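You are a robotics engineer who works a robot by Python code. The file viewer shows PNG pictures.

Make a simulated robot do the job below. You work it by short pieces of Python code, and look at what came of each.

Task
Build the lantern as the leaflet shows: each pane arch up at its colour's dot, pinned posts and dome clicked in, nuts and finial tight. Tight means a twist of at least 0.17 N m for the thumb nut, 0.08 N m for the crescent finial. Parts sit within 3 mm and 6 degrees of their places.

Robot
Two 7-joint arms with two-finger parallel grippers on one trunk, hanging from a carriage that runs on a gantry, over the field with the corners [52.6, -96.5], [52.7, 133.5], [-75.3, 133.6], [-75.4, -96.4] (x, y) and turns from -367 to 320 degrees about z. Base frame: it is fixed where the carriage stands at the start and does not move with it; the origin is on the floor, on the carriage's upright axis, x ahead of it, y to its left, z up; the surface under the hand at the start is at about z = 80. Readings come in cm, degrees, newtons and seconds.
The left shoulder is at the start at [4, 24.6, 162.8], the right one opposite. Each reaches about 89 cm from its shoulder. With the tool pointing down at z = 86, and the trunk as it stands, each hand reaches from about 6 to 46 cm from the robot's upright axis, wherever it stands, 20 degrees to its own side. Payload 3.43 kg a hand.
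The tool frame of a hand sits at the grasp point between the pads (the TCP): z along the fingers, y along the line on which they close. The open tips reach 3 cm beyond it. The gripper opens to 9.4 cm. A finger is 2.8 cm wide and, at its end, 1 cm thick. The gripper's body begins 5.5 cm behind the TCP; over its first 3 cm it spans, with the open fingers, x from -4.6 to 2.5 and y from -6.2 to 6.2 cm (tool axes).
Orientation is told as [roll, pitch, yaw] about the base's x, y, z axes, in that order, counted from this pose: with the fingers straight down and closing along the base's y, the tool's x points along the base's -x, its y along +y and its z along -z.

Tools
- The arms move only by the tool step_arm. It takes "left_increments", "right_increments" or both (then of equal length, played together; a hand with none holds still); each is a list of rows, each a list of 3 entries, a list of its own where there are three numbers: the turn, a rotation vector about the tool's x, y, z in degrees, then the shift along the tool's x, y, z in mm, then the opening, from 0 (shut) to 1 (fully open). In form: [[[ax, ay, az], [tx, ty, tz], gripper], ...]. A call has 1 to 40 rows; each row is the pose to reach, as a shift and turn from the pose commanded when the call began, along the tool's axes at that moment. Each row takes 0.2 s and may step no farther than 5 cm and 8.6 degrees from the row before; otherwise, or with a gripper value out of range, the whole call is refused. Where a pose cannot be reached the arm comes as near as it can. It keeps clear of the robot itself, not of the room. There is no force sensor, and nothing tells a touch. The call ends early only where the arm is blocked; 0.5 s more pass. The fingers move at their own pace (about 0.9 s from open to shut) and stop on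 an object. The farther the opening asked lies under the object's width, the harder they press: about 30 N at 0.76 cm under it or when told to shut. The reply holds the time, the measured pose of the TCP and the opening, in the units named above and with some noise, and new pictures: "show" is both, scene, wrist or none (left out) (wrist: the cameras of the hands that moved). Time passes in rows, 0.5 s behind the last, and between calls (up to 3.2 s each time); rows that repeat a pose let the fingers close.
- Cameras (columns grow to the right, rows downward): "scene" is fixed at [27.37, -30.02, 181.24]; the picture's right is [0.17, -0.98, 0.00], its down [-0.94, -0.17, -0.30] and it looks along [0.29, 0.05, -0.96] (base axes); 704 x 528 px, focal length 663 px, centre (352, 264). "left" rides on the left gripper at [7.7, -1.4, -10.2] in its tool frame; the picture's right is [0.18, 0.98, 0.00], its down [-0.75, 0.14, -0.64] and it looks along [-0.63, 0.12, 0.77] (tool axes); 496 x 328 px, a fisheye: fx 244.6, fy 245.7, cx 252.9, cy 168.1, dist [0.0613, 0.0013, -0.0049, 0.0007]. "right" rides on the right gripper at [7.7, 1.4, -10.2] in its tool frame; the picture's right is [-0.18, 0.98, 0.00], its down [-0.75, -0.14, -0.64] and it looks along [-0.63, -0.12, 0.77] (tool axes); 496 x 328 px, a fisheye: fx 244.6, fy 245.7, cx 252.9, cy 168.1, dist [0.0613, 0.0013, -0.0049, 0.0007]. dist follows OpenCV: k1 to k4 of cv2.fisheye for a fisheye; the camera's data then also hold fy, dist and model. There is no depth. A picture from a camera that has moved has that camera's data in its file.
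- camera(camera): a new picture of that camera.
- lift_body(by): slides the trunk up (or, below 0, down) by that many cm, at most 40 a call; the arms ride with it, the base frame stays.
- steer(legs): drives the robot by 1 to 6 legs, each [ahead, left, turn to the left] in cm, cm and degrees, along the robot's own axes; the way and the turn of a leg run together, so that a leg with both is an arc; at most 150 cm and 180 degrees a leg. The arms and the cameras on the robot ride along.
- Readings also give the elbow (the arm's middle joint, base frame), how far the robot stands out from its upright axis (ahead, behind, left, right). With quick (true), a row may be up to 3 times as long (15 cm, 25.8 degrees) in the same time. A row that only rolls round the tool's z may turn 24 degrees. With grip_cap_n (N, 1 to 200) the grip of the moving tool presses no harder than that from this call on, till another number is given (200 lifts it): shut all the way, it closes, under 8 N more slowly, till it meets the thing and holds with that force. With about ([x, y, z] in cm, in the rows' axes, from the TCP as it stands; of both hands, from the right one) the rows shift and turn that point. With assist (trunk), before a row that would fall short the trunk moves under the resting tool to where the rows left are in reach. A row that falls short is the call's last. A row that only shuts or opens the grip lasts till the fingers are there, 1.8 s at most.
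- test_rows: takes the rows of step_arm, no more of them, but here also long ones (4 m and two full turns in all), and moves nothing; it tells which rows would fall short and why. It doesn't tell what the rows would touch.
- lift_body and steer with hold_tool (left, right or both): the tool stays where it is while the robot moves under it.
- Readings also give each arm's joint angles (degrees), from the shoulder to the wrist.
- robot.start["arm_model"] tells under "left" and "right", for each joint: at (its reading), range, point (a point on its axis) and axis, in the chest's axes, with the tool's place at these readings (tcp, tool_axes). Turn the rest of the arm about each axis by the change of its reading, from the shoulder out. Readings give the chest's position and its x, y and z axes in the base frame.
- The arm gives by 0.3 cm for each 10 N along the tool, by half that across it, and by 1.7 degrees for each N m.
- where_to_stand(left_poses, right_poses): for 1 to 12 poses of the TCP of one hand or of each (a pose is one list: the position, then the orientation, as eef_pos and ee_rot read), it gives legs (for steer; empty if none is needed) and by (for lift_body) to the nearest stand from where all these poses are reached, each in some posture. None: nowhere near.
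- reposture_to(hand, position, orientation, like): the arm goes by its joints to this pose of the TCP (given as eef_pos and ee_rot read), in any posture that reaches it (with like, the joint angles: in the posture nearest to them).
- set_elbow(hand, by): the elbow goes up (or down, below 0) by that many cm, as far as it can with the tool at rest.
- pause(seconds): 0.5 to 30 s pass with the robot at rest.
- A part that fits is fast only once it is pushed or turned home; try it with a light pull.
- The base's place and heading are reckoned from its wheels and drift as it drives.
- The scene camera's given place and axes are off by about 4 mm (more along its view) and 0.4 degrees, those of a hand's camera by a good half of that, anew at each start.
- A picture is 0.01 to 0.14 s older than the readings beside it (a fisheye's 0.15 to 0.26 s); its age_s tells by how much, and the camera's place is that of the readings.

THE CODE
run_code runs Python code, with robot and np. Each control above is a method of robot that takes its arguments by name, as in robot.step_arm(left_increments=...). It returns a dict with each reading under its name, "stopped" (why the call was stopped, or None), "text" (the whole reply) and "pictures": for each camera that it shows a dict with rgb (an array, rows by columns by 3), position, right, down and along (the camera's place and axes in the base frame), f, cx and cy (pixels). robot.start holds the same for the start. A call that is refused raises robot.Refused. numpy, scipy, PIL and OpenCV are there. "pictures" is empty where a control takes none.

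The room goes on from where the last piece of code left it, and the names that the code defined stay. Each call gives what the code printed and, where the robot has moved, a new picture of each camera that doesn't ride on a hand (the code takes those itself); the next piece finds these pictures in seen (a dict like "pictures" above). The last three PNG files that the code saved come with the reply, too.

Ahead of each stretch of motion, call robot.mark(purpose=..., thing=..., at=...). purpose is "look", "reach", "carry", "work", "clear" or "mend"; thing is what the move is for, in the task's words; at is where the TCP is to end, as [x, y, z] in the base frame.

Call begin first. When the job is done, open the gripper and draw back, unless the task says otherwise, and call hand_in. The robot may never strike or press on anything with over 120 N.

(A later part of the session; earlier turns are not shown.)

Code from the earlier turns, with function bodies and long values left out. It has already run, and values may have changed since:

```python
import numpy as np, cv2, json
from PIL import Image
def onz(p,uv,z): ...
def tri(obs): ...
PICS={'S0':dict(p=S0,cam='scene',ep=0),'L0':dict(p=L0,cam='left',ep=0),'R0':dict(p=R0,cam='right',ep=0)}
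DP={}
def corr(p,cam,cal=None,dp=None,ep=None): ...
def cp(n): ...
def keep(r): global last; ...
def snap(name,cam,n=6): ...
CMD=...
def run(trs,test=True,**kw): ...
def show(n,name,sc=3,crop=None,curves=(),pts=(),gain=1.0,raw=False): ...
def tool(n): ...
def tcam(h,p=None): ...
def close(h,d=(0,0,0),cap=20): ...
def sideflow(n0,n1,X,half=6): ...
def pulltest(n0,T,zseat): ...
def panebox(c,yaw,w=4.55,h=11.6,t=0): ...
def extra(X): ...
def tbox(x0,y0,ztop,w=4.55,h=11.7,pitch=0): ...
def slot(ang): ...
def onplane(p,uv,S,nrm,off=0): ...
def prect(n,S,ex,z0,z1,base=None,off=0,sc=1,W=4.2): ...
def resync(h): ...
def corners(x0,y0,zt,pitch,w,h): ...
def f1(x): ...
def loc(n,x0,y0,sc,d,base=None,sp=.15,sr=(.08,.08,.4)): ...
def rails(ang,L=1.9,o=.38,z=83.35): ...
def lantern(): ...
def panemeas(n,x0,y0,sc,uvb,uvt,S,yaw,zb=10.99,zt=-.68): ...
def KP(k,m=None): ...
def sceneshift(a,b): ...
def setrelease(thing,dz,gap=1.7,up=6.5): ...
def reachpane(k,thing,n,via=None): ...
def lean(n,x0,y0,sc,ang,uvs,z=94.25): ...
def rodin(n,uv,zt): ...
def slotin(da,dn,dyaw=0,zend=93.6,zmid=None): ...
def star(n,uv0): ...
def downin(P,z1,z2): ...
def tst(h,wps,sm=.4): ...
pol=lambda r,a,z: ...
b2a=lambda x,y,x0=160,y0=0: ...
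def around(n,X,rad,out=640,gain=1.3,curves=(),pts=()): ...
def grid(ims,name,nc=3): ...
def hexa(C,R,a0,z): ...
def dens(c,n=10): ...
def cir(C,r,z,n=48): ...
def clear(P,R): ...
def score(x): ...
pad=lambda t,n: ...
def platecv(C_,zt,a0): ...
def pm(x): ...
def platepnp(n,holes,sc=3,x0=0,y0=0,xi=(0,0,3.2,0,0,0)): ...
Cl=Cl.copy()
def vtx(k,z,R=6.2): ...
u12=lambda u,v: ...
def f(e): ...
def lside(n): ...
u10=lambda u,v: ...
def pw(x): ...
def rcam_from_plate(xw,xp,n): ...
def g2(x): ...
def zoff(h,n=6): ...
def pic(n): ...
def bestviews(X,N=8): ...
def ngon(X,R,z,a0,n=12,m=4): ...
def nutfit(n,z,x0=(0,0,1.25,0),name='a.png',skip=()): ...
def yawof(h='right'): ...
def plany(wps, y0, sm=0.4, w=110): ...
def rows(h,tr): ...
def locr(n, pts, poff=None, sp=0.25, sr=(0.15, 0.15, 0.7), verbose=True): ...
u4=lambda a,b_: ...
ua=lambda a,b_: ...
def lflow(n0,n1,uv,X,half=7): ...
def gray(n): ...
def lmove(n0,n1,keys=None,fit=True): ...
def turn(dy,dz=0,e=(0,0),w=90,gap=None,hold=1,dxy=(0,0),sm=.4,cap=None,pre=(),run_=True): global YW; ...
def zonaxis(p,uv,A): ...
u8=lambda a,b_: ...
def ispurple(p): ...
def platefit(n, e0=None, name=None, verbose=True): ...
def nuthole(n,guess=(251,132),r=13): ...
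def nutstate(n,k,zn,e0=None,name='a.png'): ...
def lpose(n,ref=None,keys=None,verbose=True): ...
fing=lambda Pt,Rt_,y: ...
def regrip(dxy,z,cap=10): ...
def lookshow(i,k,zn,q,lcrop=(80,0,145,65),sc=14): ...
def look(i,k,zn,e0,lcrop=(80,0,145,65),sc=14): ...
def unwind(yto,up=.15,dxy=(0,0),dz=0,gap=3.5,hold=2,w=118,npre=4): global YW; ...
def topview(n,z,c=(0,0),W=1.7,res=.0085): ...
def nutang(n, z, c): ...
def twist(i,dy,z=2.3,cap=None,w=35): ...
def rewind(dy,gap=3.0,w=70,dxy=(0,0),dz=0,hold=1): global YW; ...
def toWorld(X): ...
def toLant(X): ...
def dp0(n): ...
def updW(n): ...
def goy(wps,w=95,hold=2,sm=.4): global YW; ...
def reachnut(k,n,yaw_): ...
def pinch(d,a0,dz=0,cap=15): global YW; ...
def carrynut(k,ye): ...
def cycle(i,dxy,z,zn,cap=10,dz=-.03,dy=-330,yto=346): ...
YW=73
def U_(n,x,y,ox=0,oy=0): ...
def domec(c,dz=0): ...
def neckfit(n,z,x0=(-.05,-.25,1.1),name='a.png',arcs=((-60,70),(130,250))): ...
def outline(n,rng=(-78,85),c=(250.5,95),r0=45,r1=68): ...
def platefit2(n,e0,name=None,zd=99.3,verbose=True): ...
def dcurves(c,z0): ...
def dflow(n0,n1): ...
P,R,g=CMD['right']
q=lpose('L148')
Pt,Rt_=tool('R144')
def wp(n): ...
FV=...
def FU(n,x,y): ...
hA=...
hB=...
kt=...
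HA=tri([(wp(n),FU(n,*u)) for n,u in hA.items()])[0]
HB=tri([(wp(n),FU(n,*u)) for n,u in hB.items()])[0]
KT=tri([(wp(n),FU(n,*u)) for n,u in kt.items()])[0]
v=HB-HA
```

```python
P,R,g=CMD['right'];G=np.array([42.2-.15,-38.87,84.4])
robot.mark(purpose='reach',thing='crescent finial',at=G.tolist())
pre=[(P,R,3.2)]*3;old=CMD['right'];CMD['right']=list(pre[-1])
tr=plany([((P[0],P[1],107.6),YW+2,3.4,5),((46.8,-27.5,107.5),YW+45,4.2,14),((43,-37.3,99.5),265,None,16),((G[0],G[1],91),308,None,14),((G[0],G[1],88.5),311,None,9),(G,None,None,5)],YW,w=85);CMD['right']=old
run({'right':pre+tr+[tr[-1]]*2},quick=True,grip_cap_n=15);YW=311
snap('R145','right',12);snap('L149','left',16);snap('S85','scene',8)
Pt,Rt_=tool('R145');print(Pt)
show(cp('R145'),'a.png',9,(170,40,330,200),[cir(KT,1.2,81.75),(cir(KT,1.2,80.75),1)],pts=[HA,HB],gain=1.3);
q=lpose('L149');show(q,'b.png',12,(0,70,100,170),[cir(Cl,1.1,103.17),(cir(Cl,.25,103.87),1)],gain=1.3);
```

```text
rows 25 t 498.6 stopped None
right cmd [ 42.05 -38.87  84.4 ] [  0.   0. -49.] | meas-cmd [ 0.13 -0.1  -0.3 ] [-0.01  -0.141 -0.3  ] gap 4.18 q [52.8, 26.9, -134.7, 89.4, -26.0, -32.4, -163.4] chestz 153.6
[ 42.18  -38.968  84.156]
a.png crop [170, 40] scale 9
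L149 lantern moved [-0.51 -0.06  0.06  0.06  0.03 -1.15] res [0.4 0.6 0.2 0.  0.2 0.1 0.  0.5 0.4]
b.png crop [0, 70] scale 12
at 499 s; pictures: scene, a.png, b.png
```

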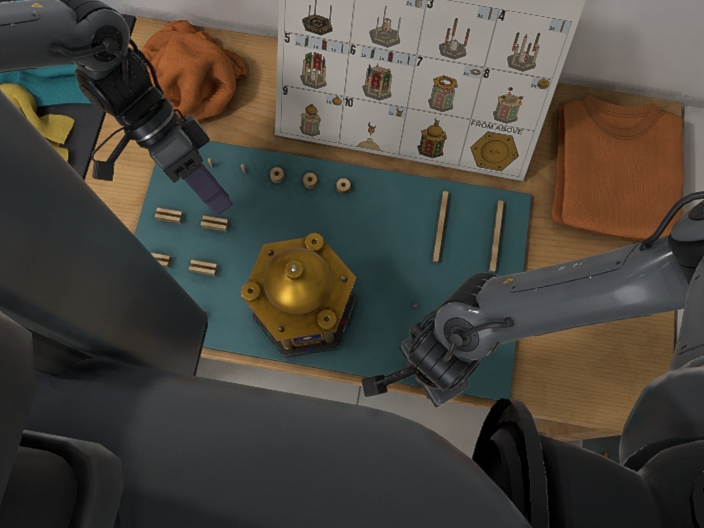

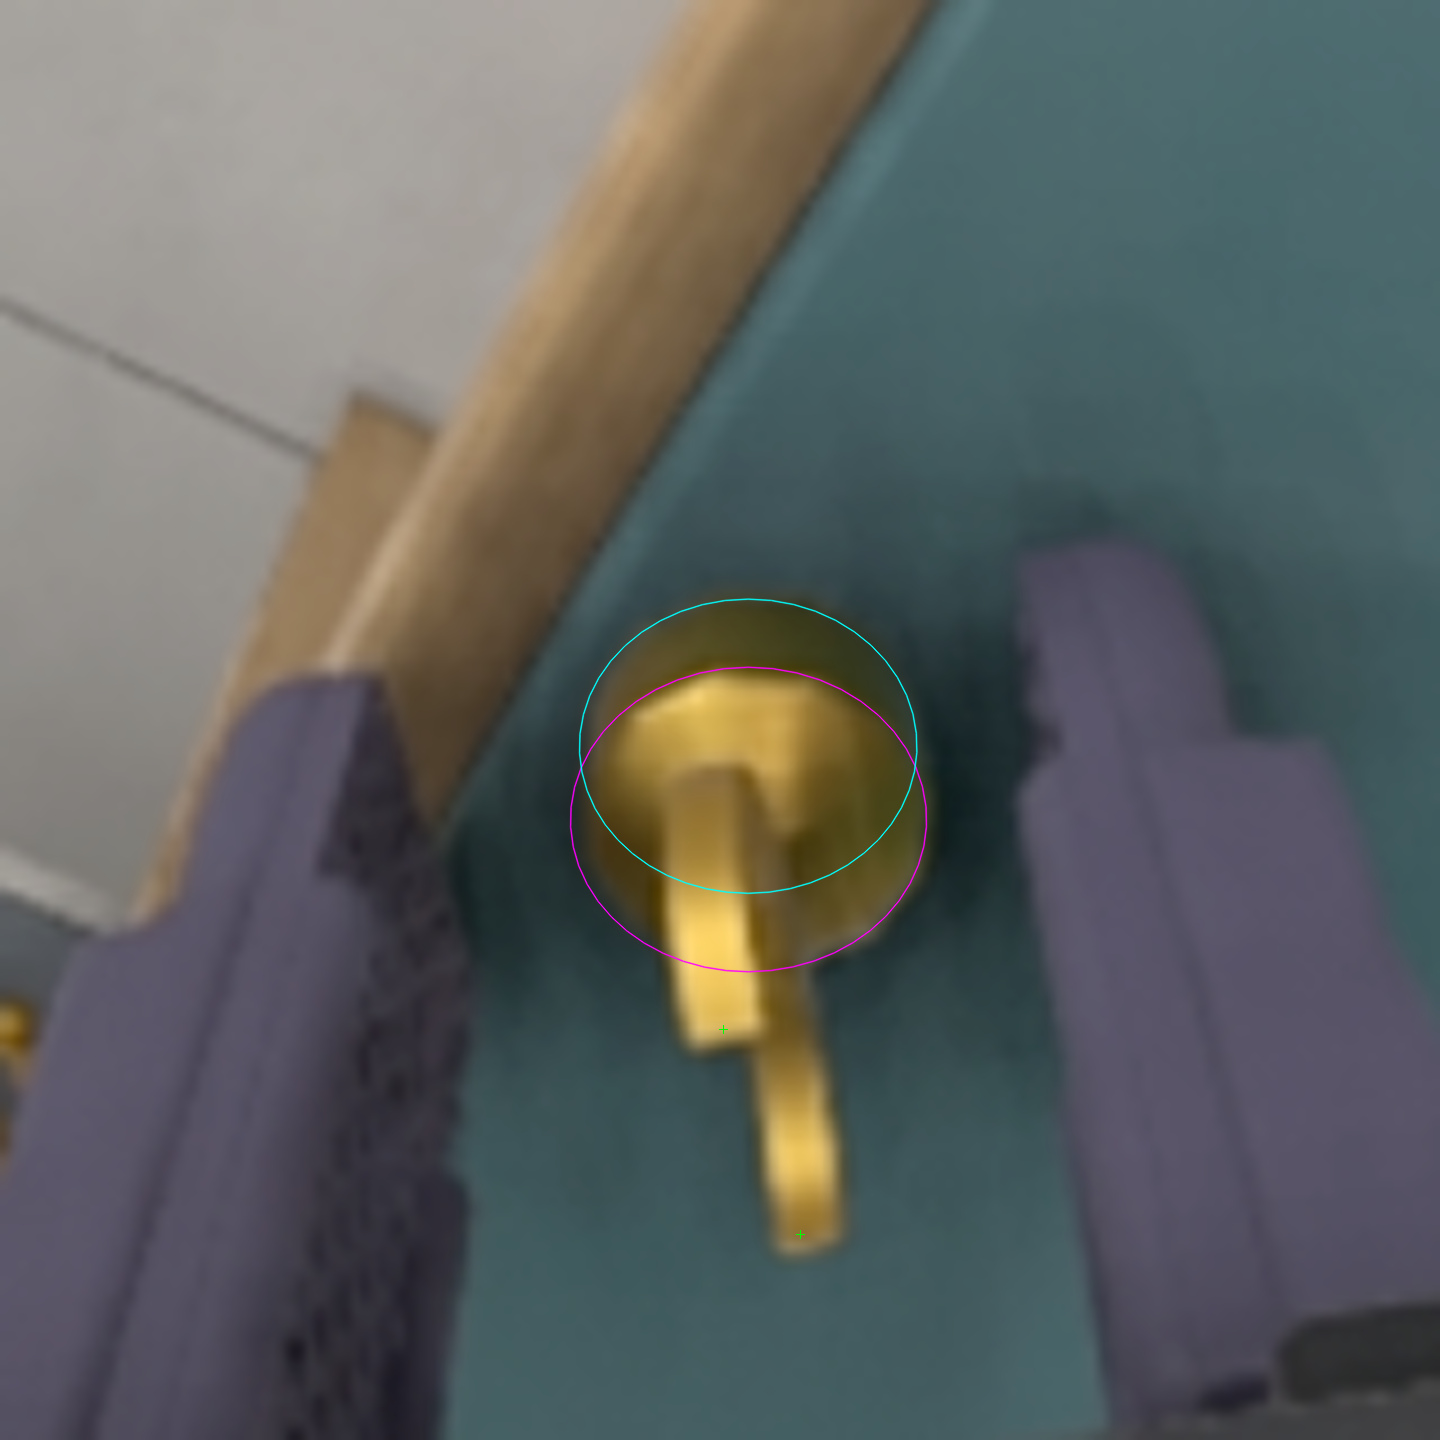

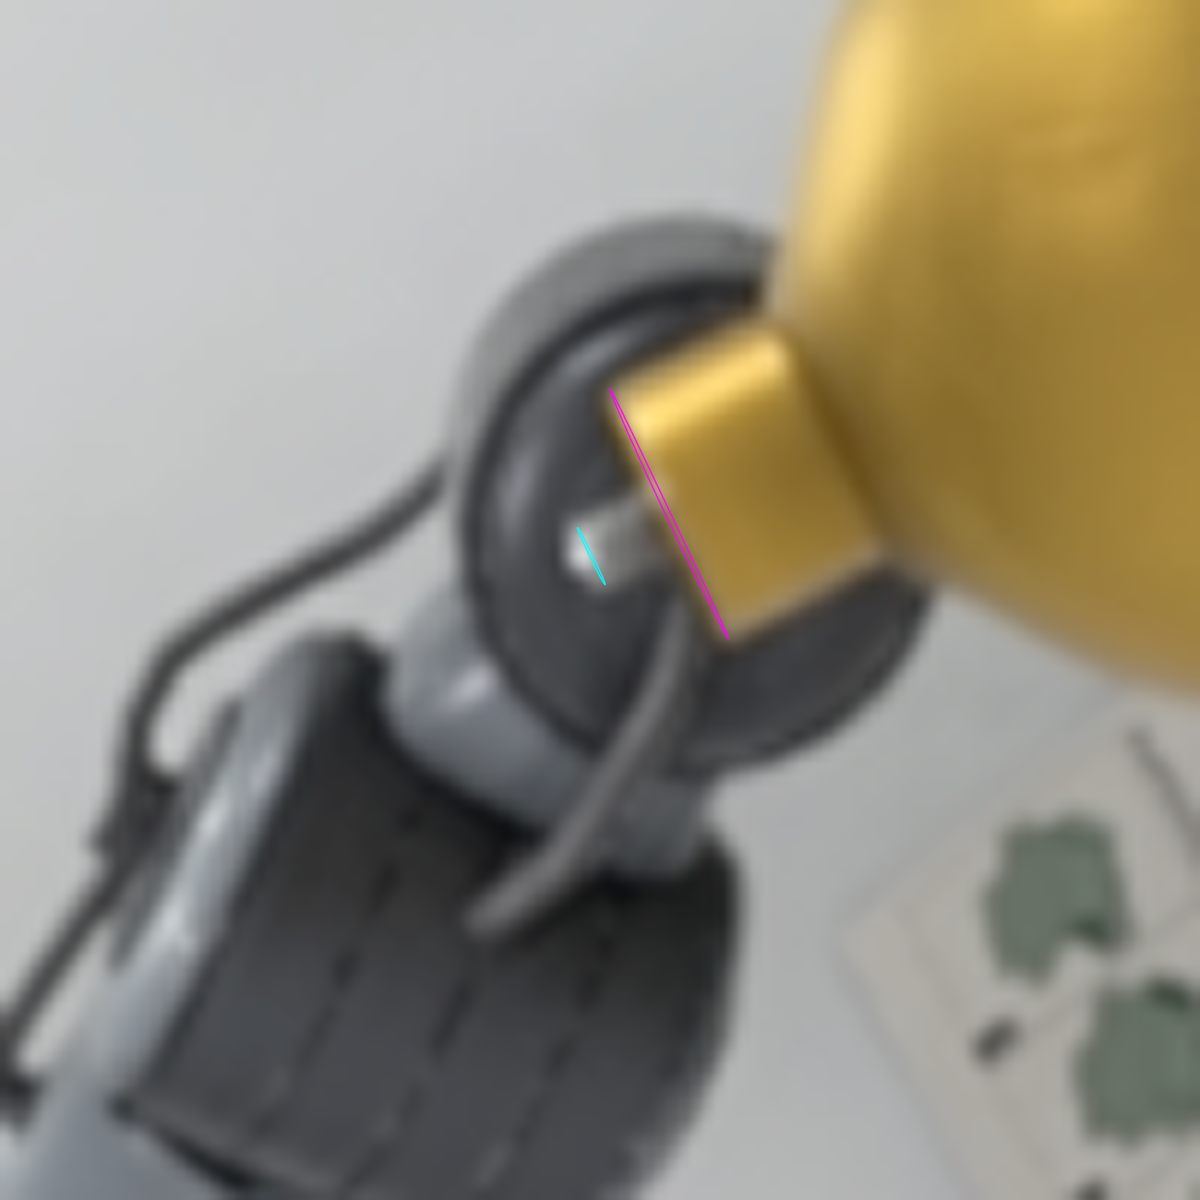

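```python
x=nutfit('R145',2.42,(0.15,.1,1.2,0),name='a.png',skip=(5,6))
Pt,Rt_=tool('R145');print((KT-Pt)@Rt_,(HA-Pt)@Rt_,(HB-Pt)@Rt_)
p=tcam('right',PICS['R145']['p'])
a=onz(p,np.array([170+728/9,40+1040/9])-.45,-1.16);b=onz(p,np.array([170+808/9,40+1248/9])-.45,-.13);print(a,b,np.degrees(np.arctan2(a[1]-b[1],a[0]-b[0])))
```

```text
nut in tool [ 0.12   0.122  1.188 -1.024] res 0.25
a.png crop [180, 60] scale 10
[0.162 0.066 2.466] [ 1.127  0.117 -1.165] [-1.268  0.128 -0.128]
[ 1.049  0.129 -1.16 ] [-1.393  0.157 -0.13 ] -0.6379487263161613
at 499 s; pictures: a.png
```

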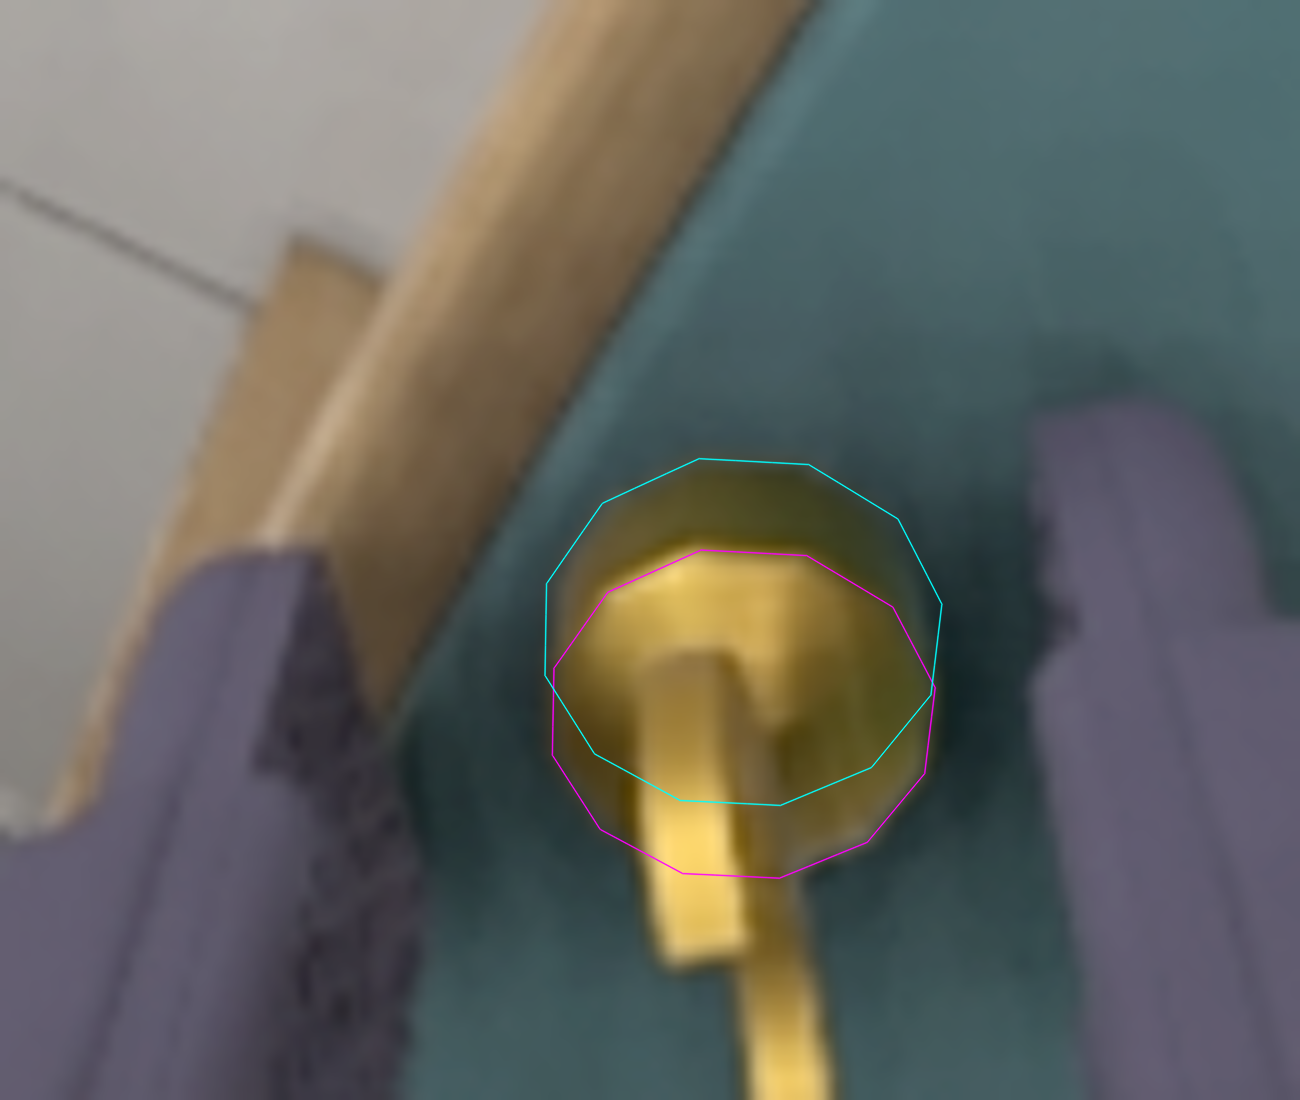

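```python
P,R,g=CMD['right'];d=R@[.1,.15,0]+[0,0,-.12]
close('right',d,cap=12)
snap('R146','right',12);x=nutfit('R146',2.33,(0.0,-.05,1.19,0),name='a.png',skip=(2,3,5,6,8,9))
Pt,Rt_=tool('R146');print(Pt)
# how far can the hand turn over the stud?
T=toWorld(Cl*[1,1,0]);Hn=np.array([T[0],T[1]-.15,107.6]);P=CMD['right'][0];v=(Hn-P)*[1,1,0];v/=np.linalg.norm(v)
for ye in(350,355,360,365,370):
    tr=plany([(P+[0,0,2.5],None,None,7),(P+v*3+[0,0,18],YW+(ye-YW)*.3,None,25),(Hn-v*7+[0,0,1.3],YW+(ye-YW)*.75,None,25),(Hn,ye,None,12)],YW)
    t=robot.test_rows(right_increments=rows('right',tr))['text'];print(ye,t[:300])
```

```text
rows 2 t 500.5 stopped None
right cmd [ 42.098 -38.696  84.28 ] [  0.   0. -49.] | meas-cmd [ 0.182 -0.124 -0.26 ] [ 0.055 -0.217 -0.3  ] gap 2.25 q [52.6, 26.7, -134.7, 89.2, -26.0, -32.3, -163.4] chestz 153.6
nut in tool [ 0.031 -0.183  1.174 -1.095] res 0.30
a.png crop [180, 60] scale 10
[ 42.21  -38.769  84.031]
350 every row is in reach
355 every row is in reach
360 every row is in reach
365 every row is in reach
370 every row is in reach
at 501 s; pictures: scene, a.png
```

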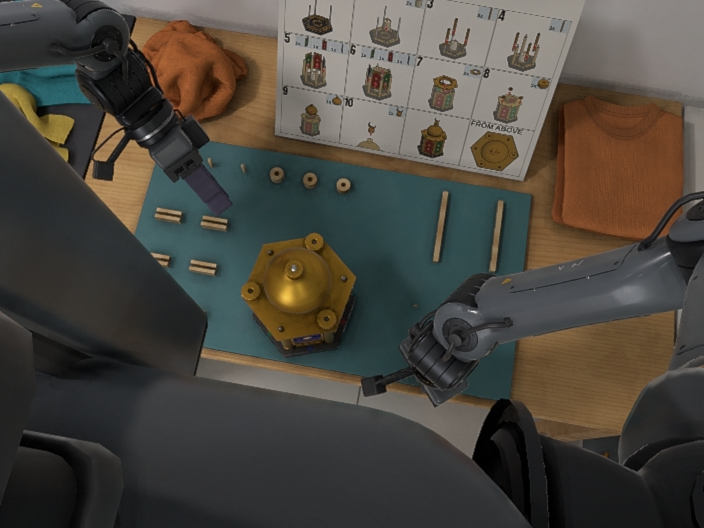

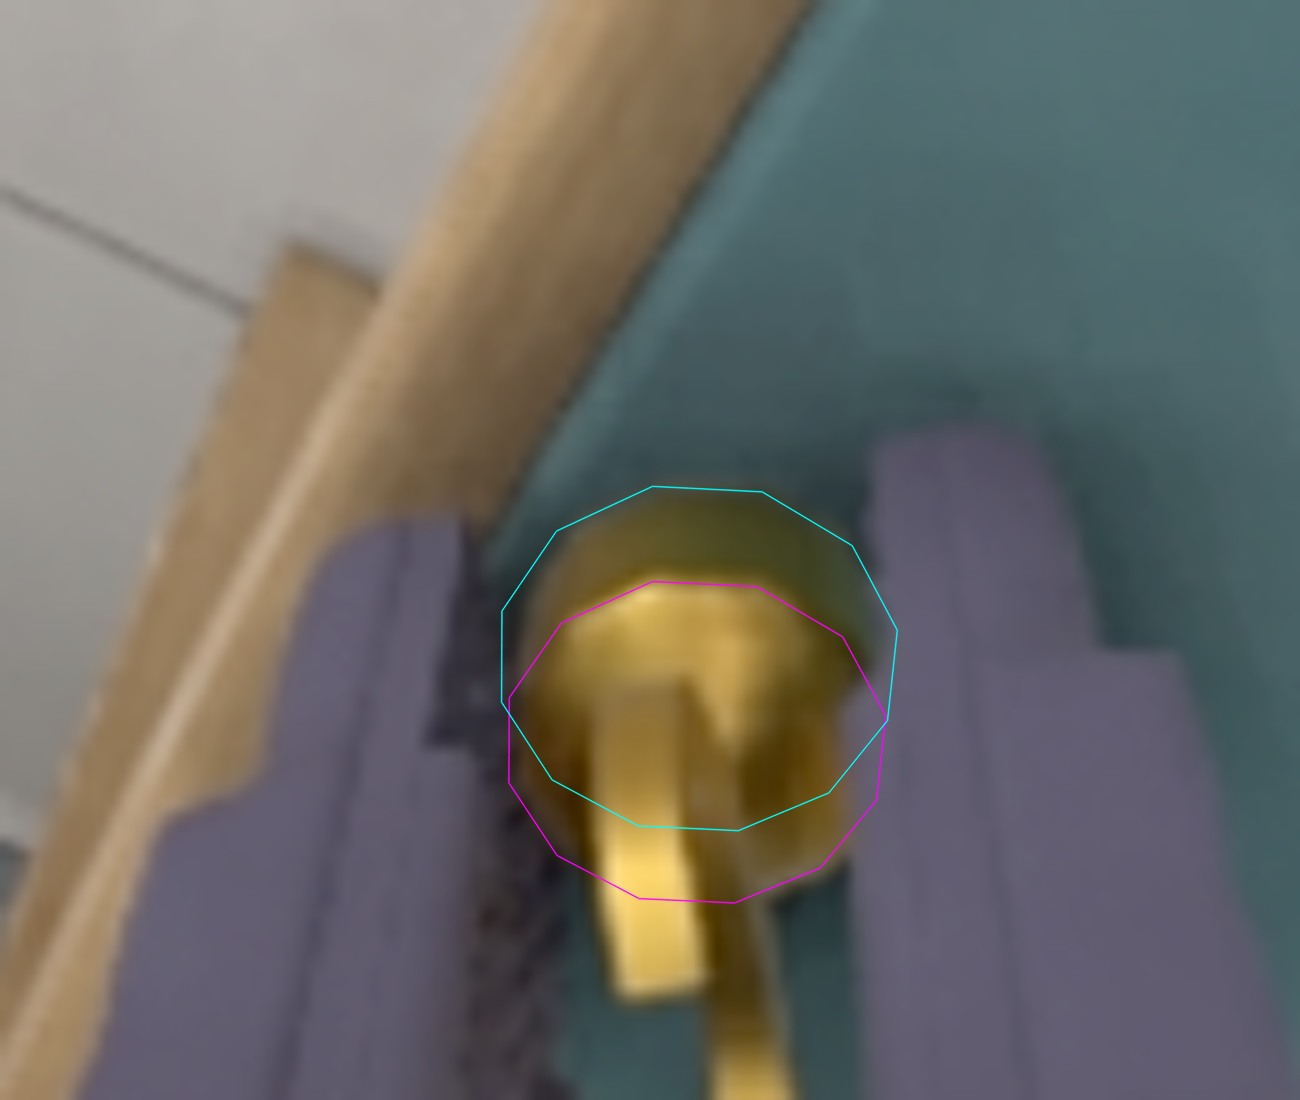

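```python
for ye,y1 in((365,5),(365,0),(370,10),(375,15),(380,20),(360,-5),(360,-10)):
    tr=plany([(P+[0,0,2.5],None,None,7),(P+v*3+[0,0,18],YW+(ye-YW)*.3,None,25),(Hn-v*7+[0,0,1.3],YW+(ye-YW)*.75,None,25),(Hn,ye,None,12),(Hn-[0,0,1],None,None,5),(None,y1,None,5)],YW,w=110)
    t=robot.test_rows(right_increments=rows('right',tr))['text'];print(ye,y1,len(tr),t[:400])
```

```text
365 5 30 right hand would fall short: row 30 (row 30: joint 5, 7 at its end (1 is at the shoulder); short by 0.2 cm and 5.0 degrees; another posture of the arm reaches the last pose; with assist the robot looks for a place from which the rows are in reach)
365 0 30 right hand would fall short: row 29, 30 (row 29: joint 5, 7 at its end (1 is at the shoulder); short by 0.1 cm and 4.0 degrees; another posture of the arm reaches the last pose; with assist the robot looks for a place from which the rows are in reach)
370 10 30 every row is in reach
375 15 30 every row is in reach
380 20 30 every row is in reach
360 -5 30 right hand would fall short: row 29, 30 (row 29: joint 5, 7 at its end (1 is at the shoulder); short by 0.3 cm and 8.0 degrees; another posture of the arm reaches the last pose; with assist the robot looks for a place from which the rows are in reach)
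360 -10 31 right hand would fall short: row 30, 31 (row 30: joint 5, 7 at its end (1 is at the shoulder); short by 0.1 cm and 15.0 degrees; another posture of the arm reaches the last pose; with assist the robot looks for a place from which the rows are in reach)
at 501 s; pictures: scene
```

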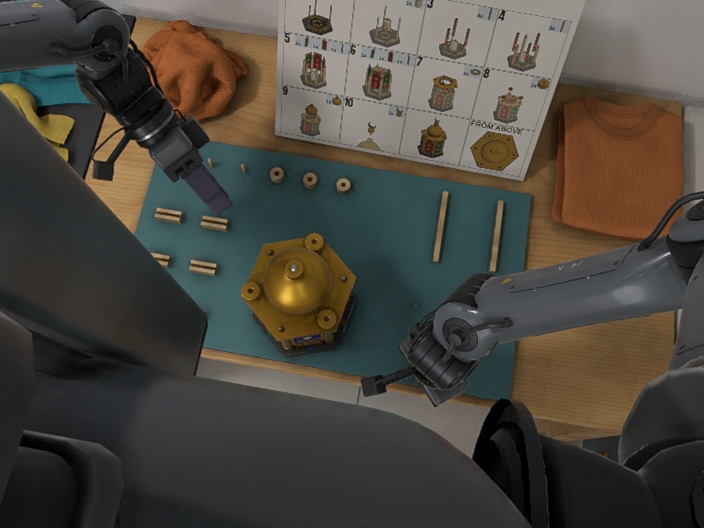

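```python
ye=375;Hn=np.array([48.95,-19.25,107.75]);P=CMD['right'][0];v=(Hn-P)*[1,1,0];v/=np.linalg.norm(v)
robot.mark(purpose='carry',thing='crescent finial',at=[Hn[0],Hn[1],106.8])
goy([(P+[0,0,2.5],None,None,7),(P+v*3+[0,0,17],YW+(ye-YW)*.3,None,16),(Hn-v*7+[0,0,1.3],YW+(ye-YW)*.75,None,15),(Hn-v*.7+[0,0,1.1],ye-2,None,11),(Hn,ye,None,3)],hold=2,sm=.5)
snap('R147','right',12);snap('L150','left',16);q=lpose('L150')
platefit2('R147',dp0('R147'),'a.png',zd=98.1);Pt,Rt_=tool('R147')
x=nutfit('R147',2.33,(0.0,-.05,1.19,0),name='c.png',skip=(2,3,5,6,8,9))
print('tool',Pt,'knob foot - axis',Pt+Rt_@[x[0],x[1],3.3]-Cl*[1,1,0])
show(q,'b.png',16,(10,80,85,155),[cir(Cl,1.1,103.2),(cir(Cl,.3,103.95),1),(cir(Cl,1.19,104.3),3)],gain=1.3);
```

```text
rows 21 t 504.8 stopped None
right cmd [ 48.95 -19.25 107.75] [ 0.  0. 15.] | meas-cmd [ 0.28 -0.07 -0.2 ] [ 0.219 -0.045 -0.2  ] gap 2.25 q [95.4, -8.0, -135.3, 109.9, -44.2, -9.1, -172.8] chestz 153.79
L150 lantern moved [-0.5  -0.05  0.07  0.06  0.05 -1.2 ] res [0.4 0.6 0.2 0.  0.3 0.1 0.1 0.6 0.6]
fit [ 0.52   0.    -0.076  0.15  -0.063  1.932] n 146 med px 0.12
a.png crop [100, 0] scale 4
nut in tool [ 0.028 -0.094  1.175  8.442] res 0.40
c.png crop [180, 60] scale 10
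tool [ 49.742 -18.81  107.485] knob foot - axis [  0.128   0.08  104.185]
b.png crop [10, 80] scale 16
at 505 s; pictures: scene, a.png, c.png, b.png
```

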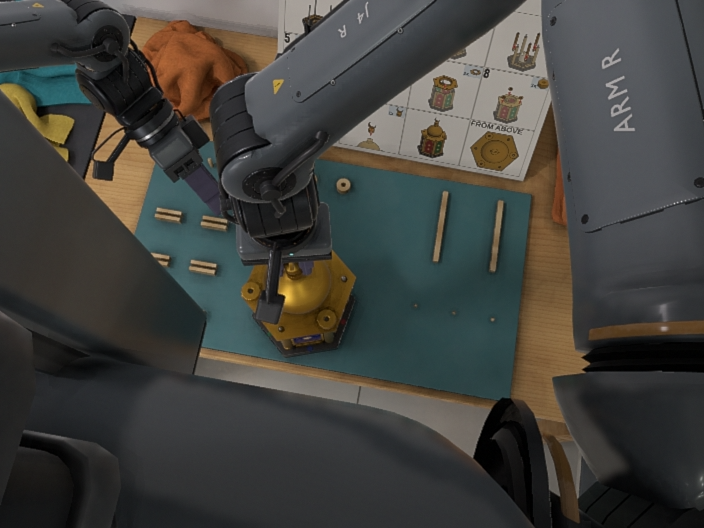

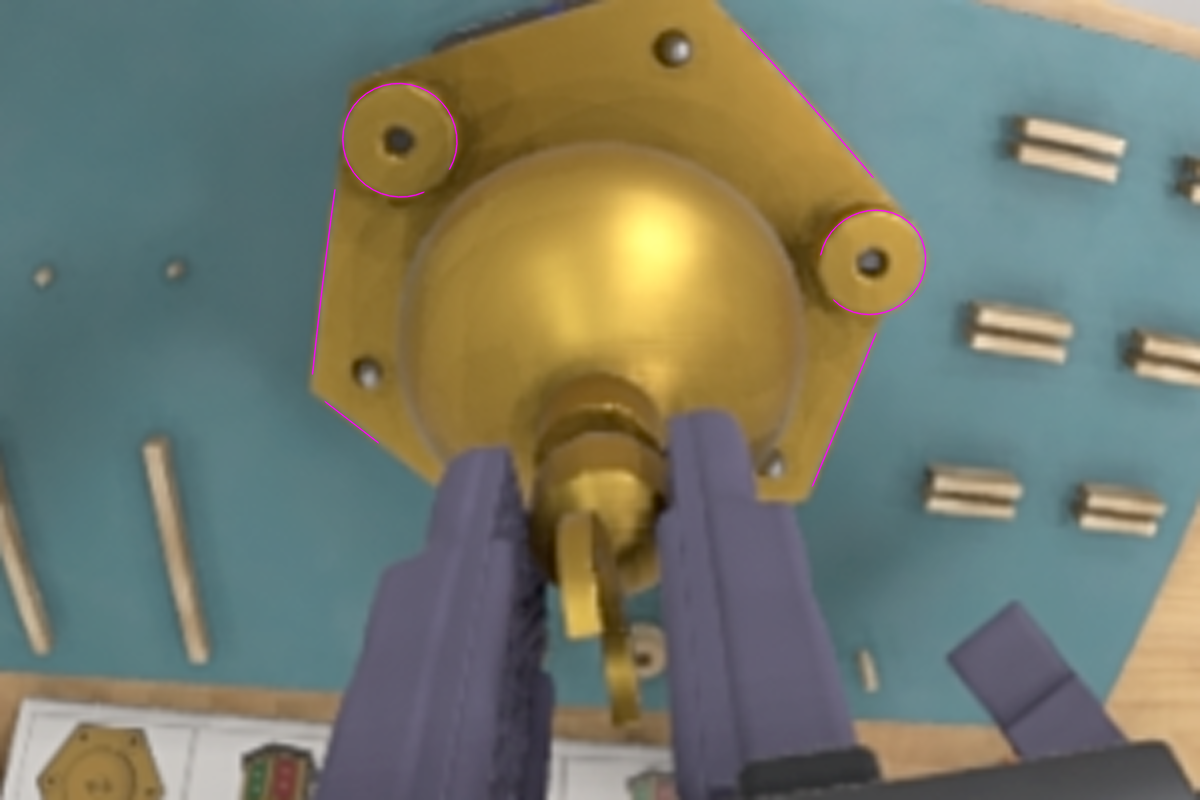

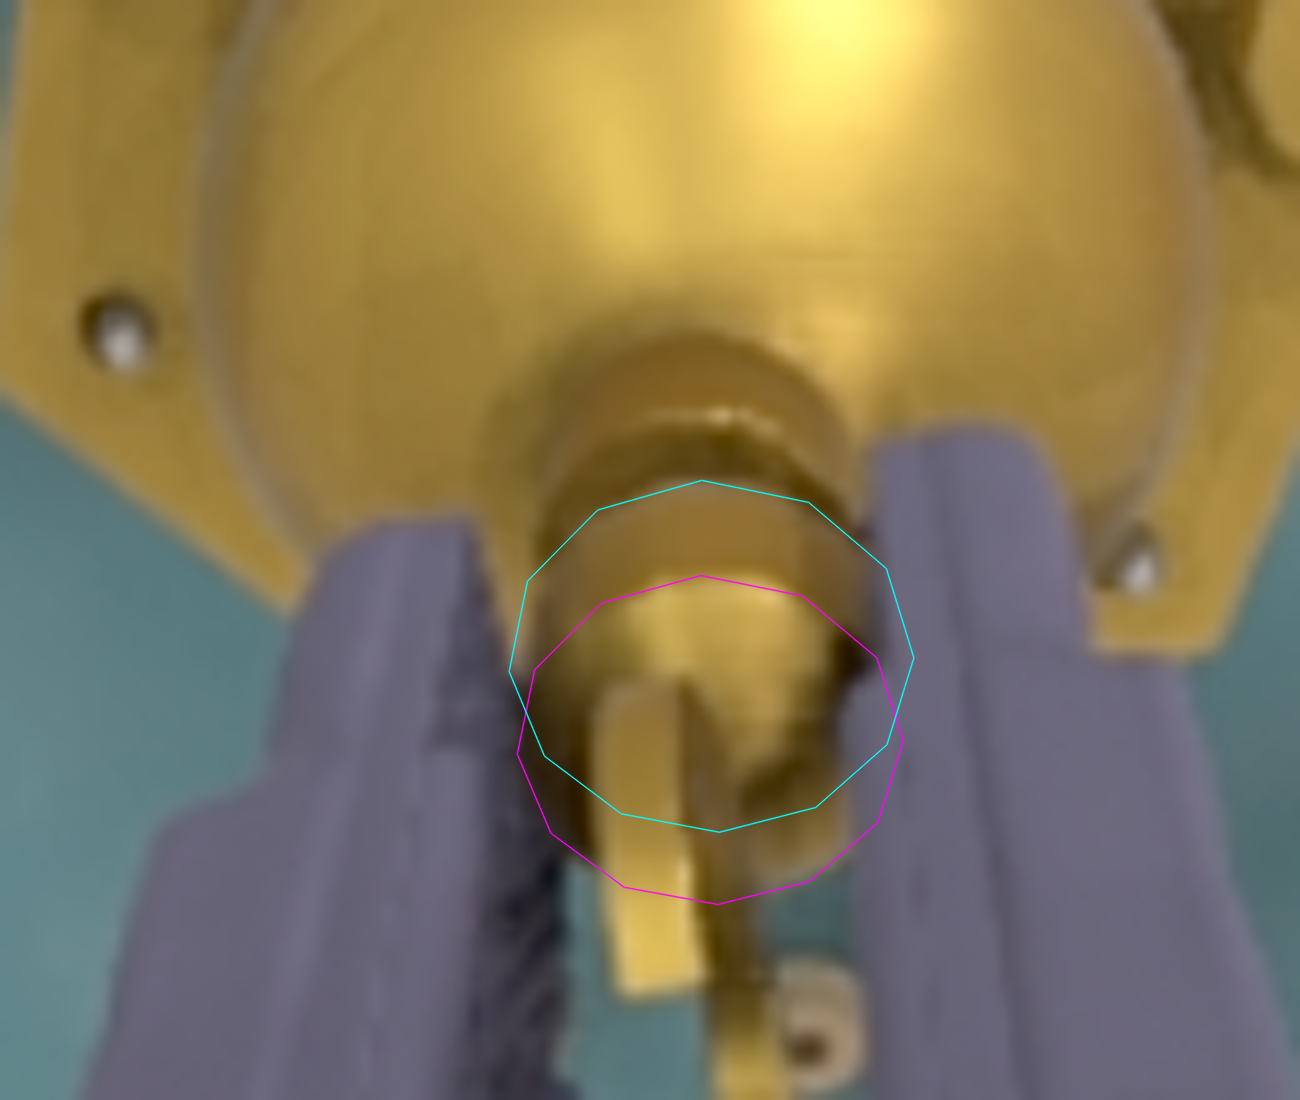

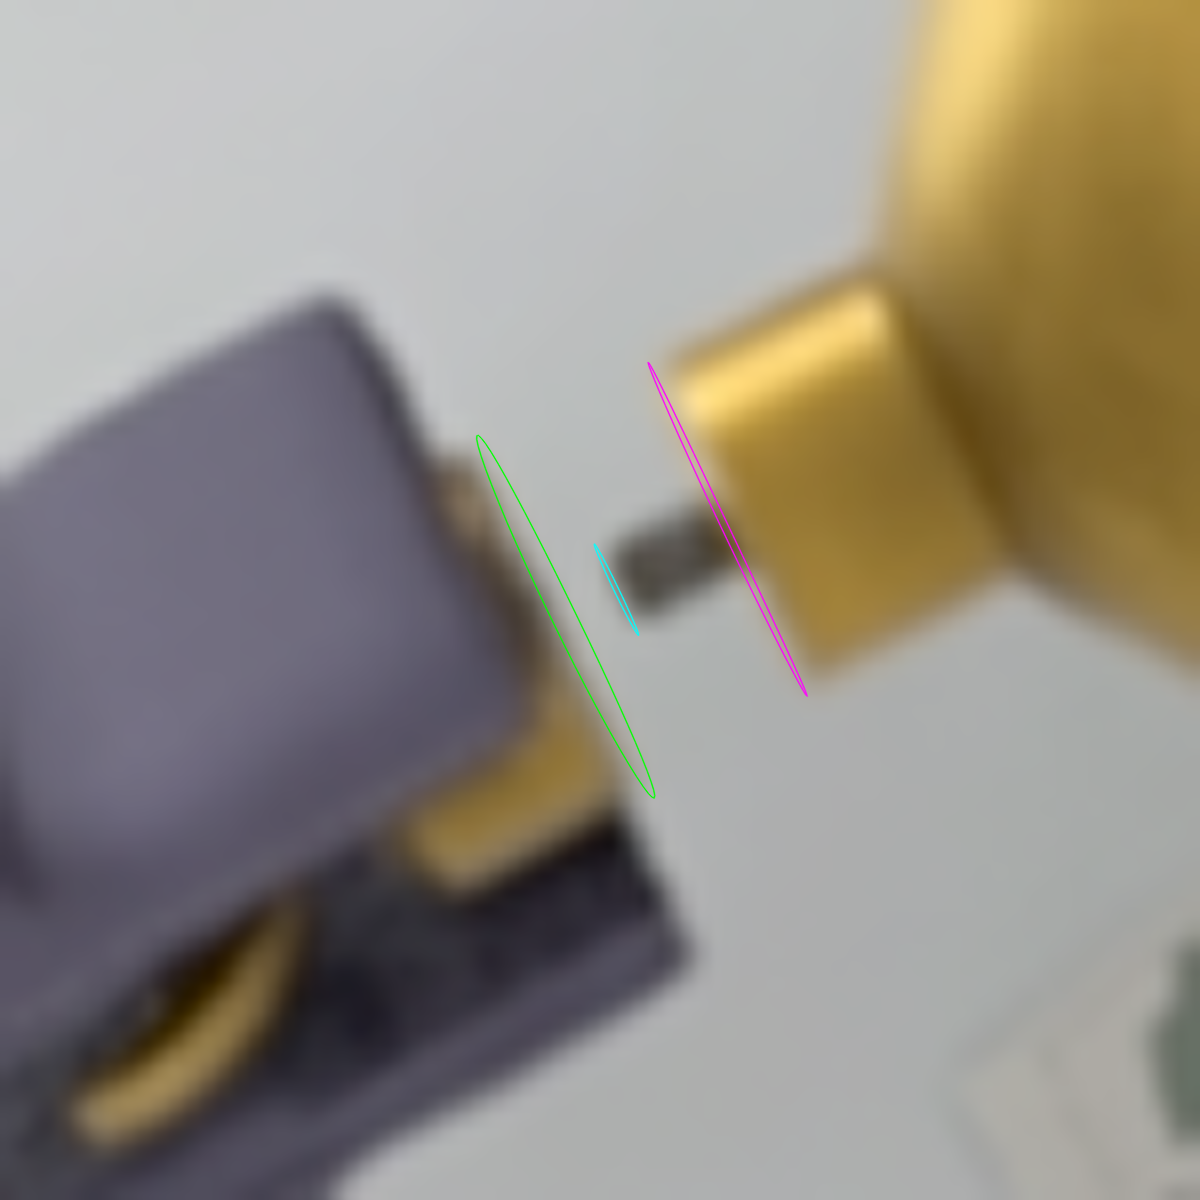

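```python
P=CMD['right'][0];Q=P+[-.03,-.05,0]
goy([(Q+[0,0,-.3],None,None,1.3),(Q+[0,0,-1.05],None,None,1.3)],hold=2,sm=.2)
snap('R148','right',12);snap('L151','left',16);q=lpose('L151')
platefit2('R148',DP['R147'],None,zd=98.1);Pt,Rt_=tool('R148')
x=nutfit('R148',2.33,(0.0,-.05,1.19,0),name=None,skip=(2,3,5,6,8,9))
print('tool',Pt,'knob foot - axis',Pt+Rt_@[x[0],x[1],3.3]-Cl*[1,1,0])
def fshow(nr,q):
    a=show(tcam('right',PICS[nr]['p']),None,9,(200,75,302,190),gain=1.3);b=show(q,None,14,(15,80,85,154),[cir(Cl,1.1,103.15)],gain=1.3);h=min(a.shape[0],b.shape[0]);Image.fromarray(np.hstack([a[:h],b[:h]])).save('a.png')
fshow('R148',q)
```

```text
rows 8 t 506.9 stopped None
right cmd [ 48.92 -19.3  106.7 ] [ 0.  0. 15.] | meas-cmd [ 0.17  0.03 -0.23] [ 0.148 -0.168 -0.2  ] gap 2.22 q [94.5, -8.9, -136.7, 108.7, -43.1, -9.6, -173.0] chestz 153.74
L151 lantern moved [-0.56 -0.1   0.03  0.02  0.03 -1.13] res [0.4 0.7 0.1 0.  0.2 0.1 0.  0.4 0.6]
fit [ 0.58   0.005 -0.14   0.239 -0.128  1.859] n 144 med px 0.14
nut in tool [-0.15  -0.109  1.237 -9.398] res 0.29
tool [ 49.762 -18.892 106.433] knob foot - axis [  0.333   0.036 103.133]
at 507 s; pictures: scene, a.png
```

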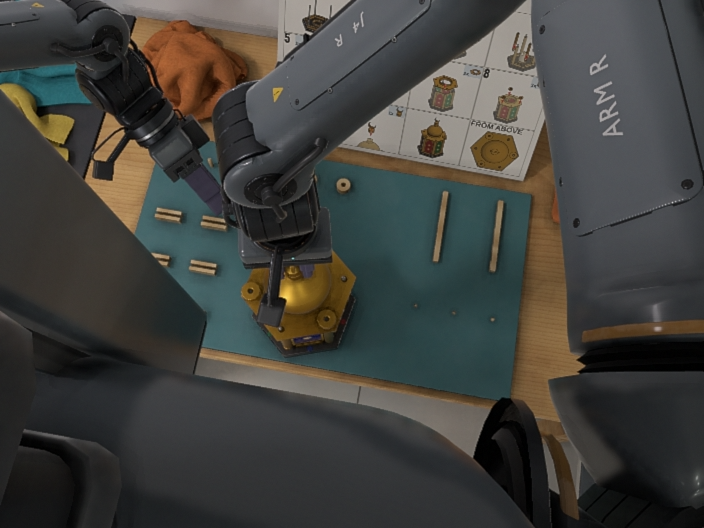

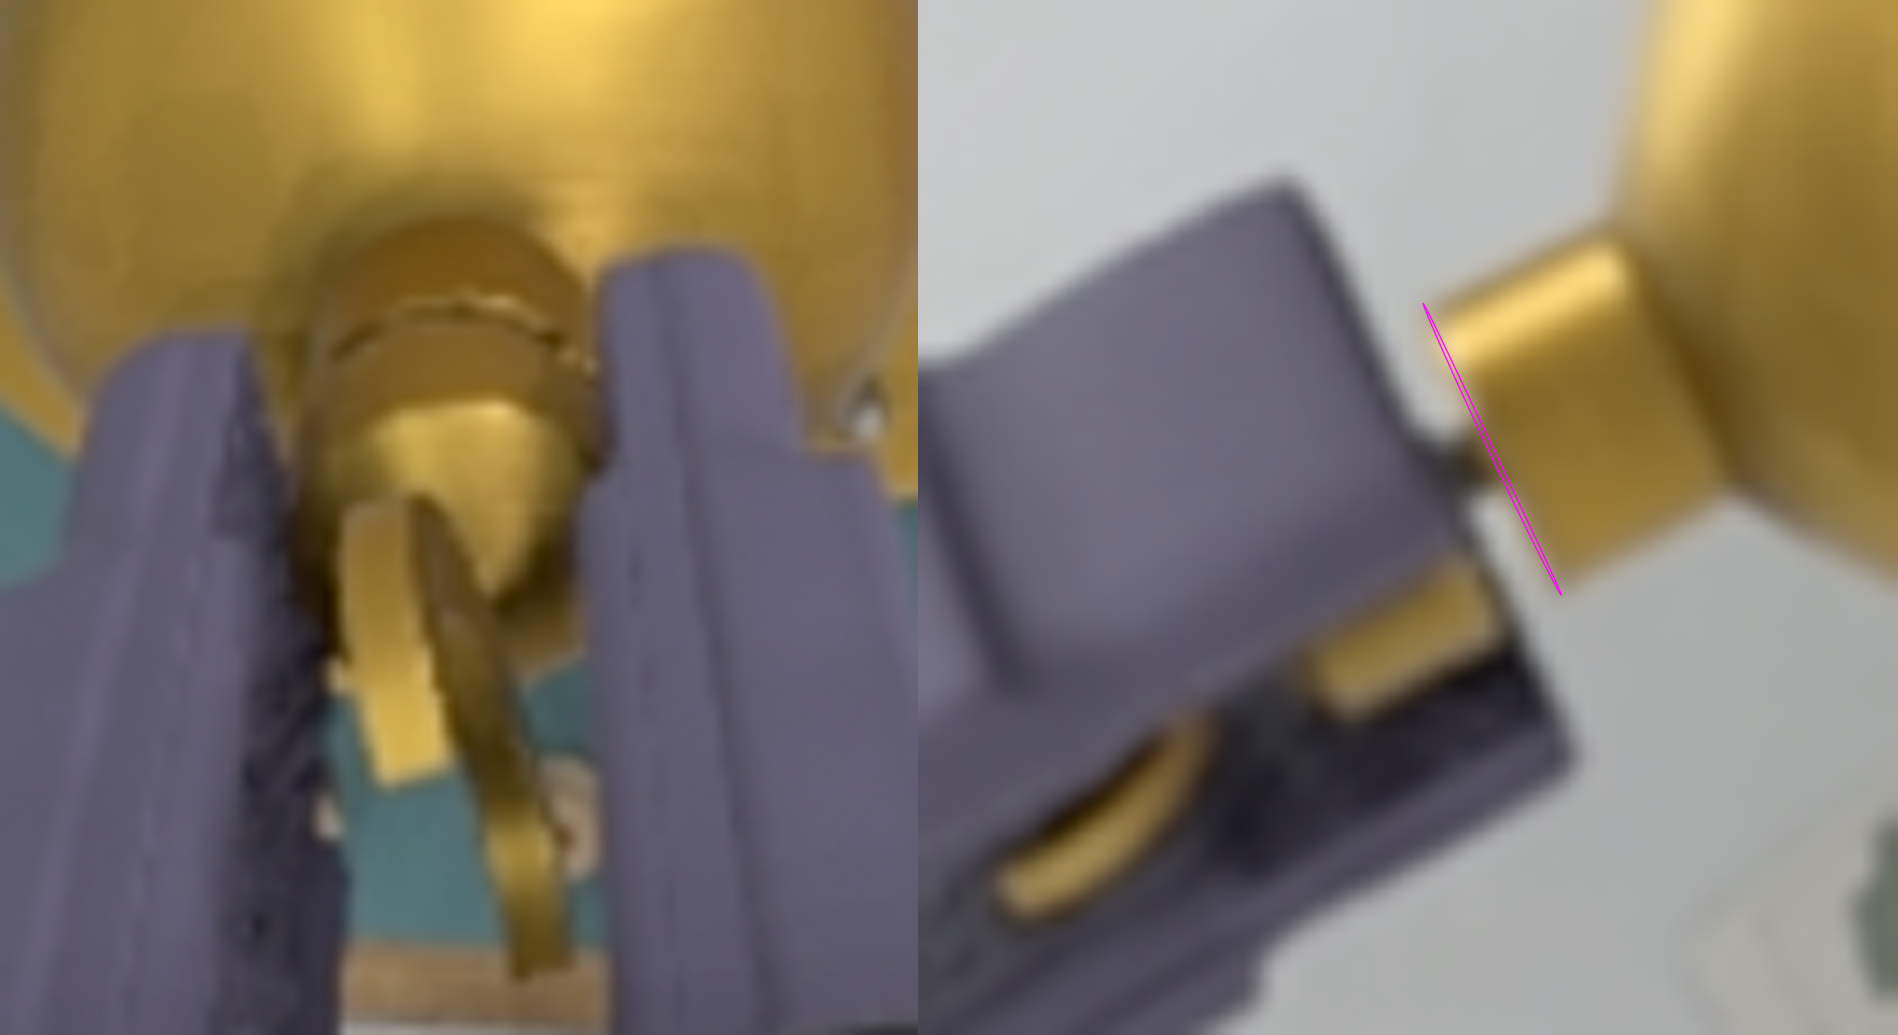

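```python
P,R,g=CMD['right'];robot.mark(purpose='work',thing='crescent finial',at=[P[0],P[1],106.4])
pre=[(P+[0,0,-.1],R,g)];CMD['right']=list(pre[0]);tr=turn(-357,dz=-.12,w=85,hold=2,dxy=(0,.15),pre=pre,run_=False);CMD['right']=[P,R,g]
run({'right':tr},quick=True,grip_cap_n=8);YW-=357
snap('R149','right',12);snap('L152','left',16);q=lpose('L152')
platefit2('R149',DP['R148'],None,zd=98.1);Pt,Rt_=tool('R149');print('tool',Pt-Cl*[1,1,0])
dflow('L151','L152');fshow('R149',q)
```

```text
rows 26 t 512.2 stopped None
right cmd [ 48.92 -19.15 106.48] [ 0.  0. 18.] | meas-cmd [0.25 0.02 0.03] [-0.221  0.034 -0.4  ] gap 2.17 q [70.4, 7.3, -109.4, 104.6, -73.9, -24.2, 169.7] chestz 153.55
L152 lantern moved [-0.52 -0.07  0.06  0.07  0.06 -1.16] res [0.6 0.6 0.1 0.1 0.1 0.1 0.1 0.4 1.4]
fit [ 0.572  0.001 -0.112  0.324 -0.192  2.404] n 142 med px 0.15
tool [  0.077   0.134 106.265]
L151 L152 {'spot': [0.08, 0.46], 'top': [0.16, 0.31], 'bot': [0.07, 0.4], 'finger': [0.21, 0.36], 'pinFL': [-0.08, 0.72], 'nutL': [-0.26, 0.31], 'star': [0.09, 0.43], 'bg': [0.4, 0.71]}
at 512 s; pictures: scene, a.png
```

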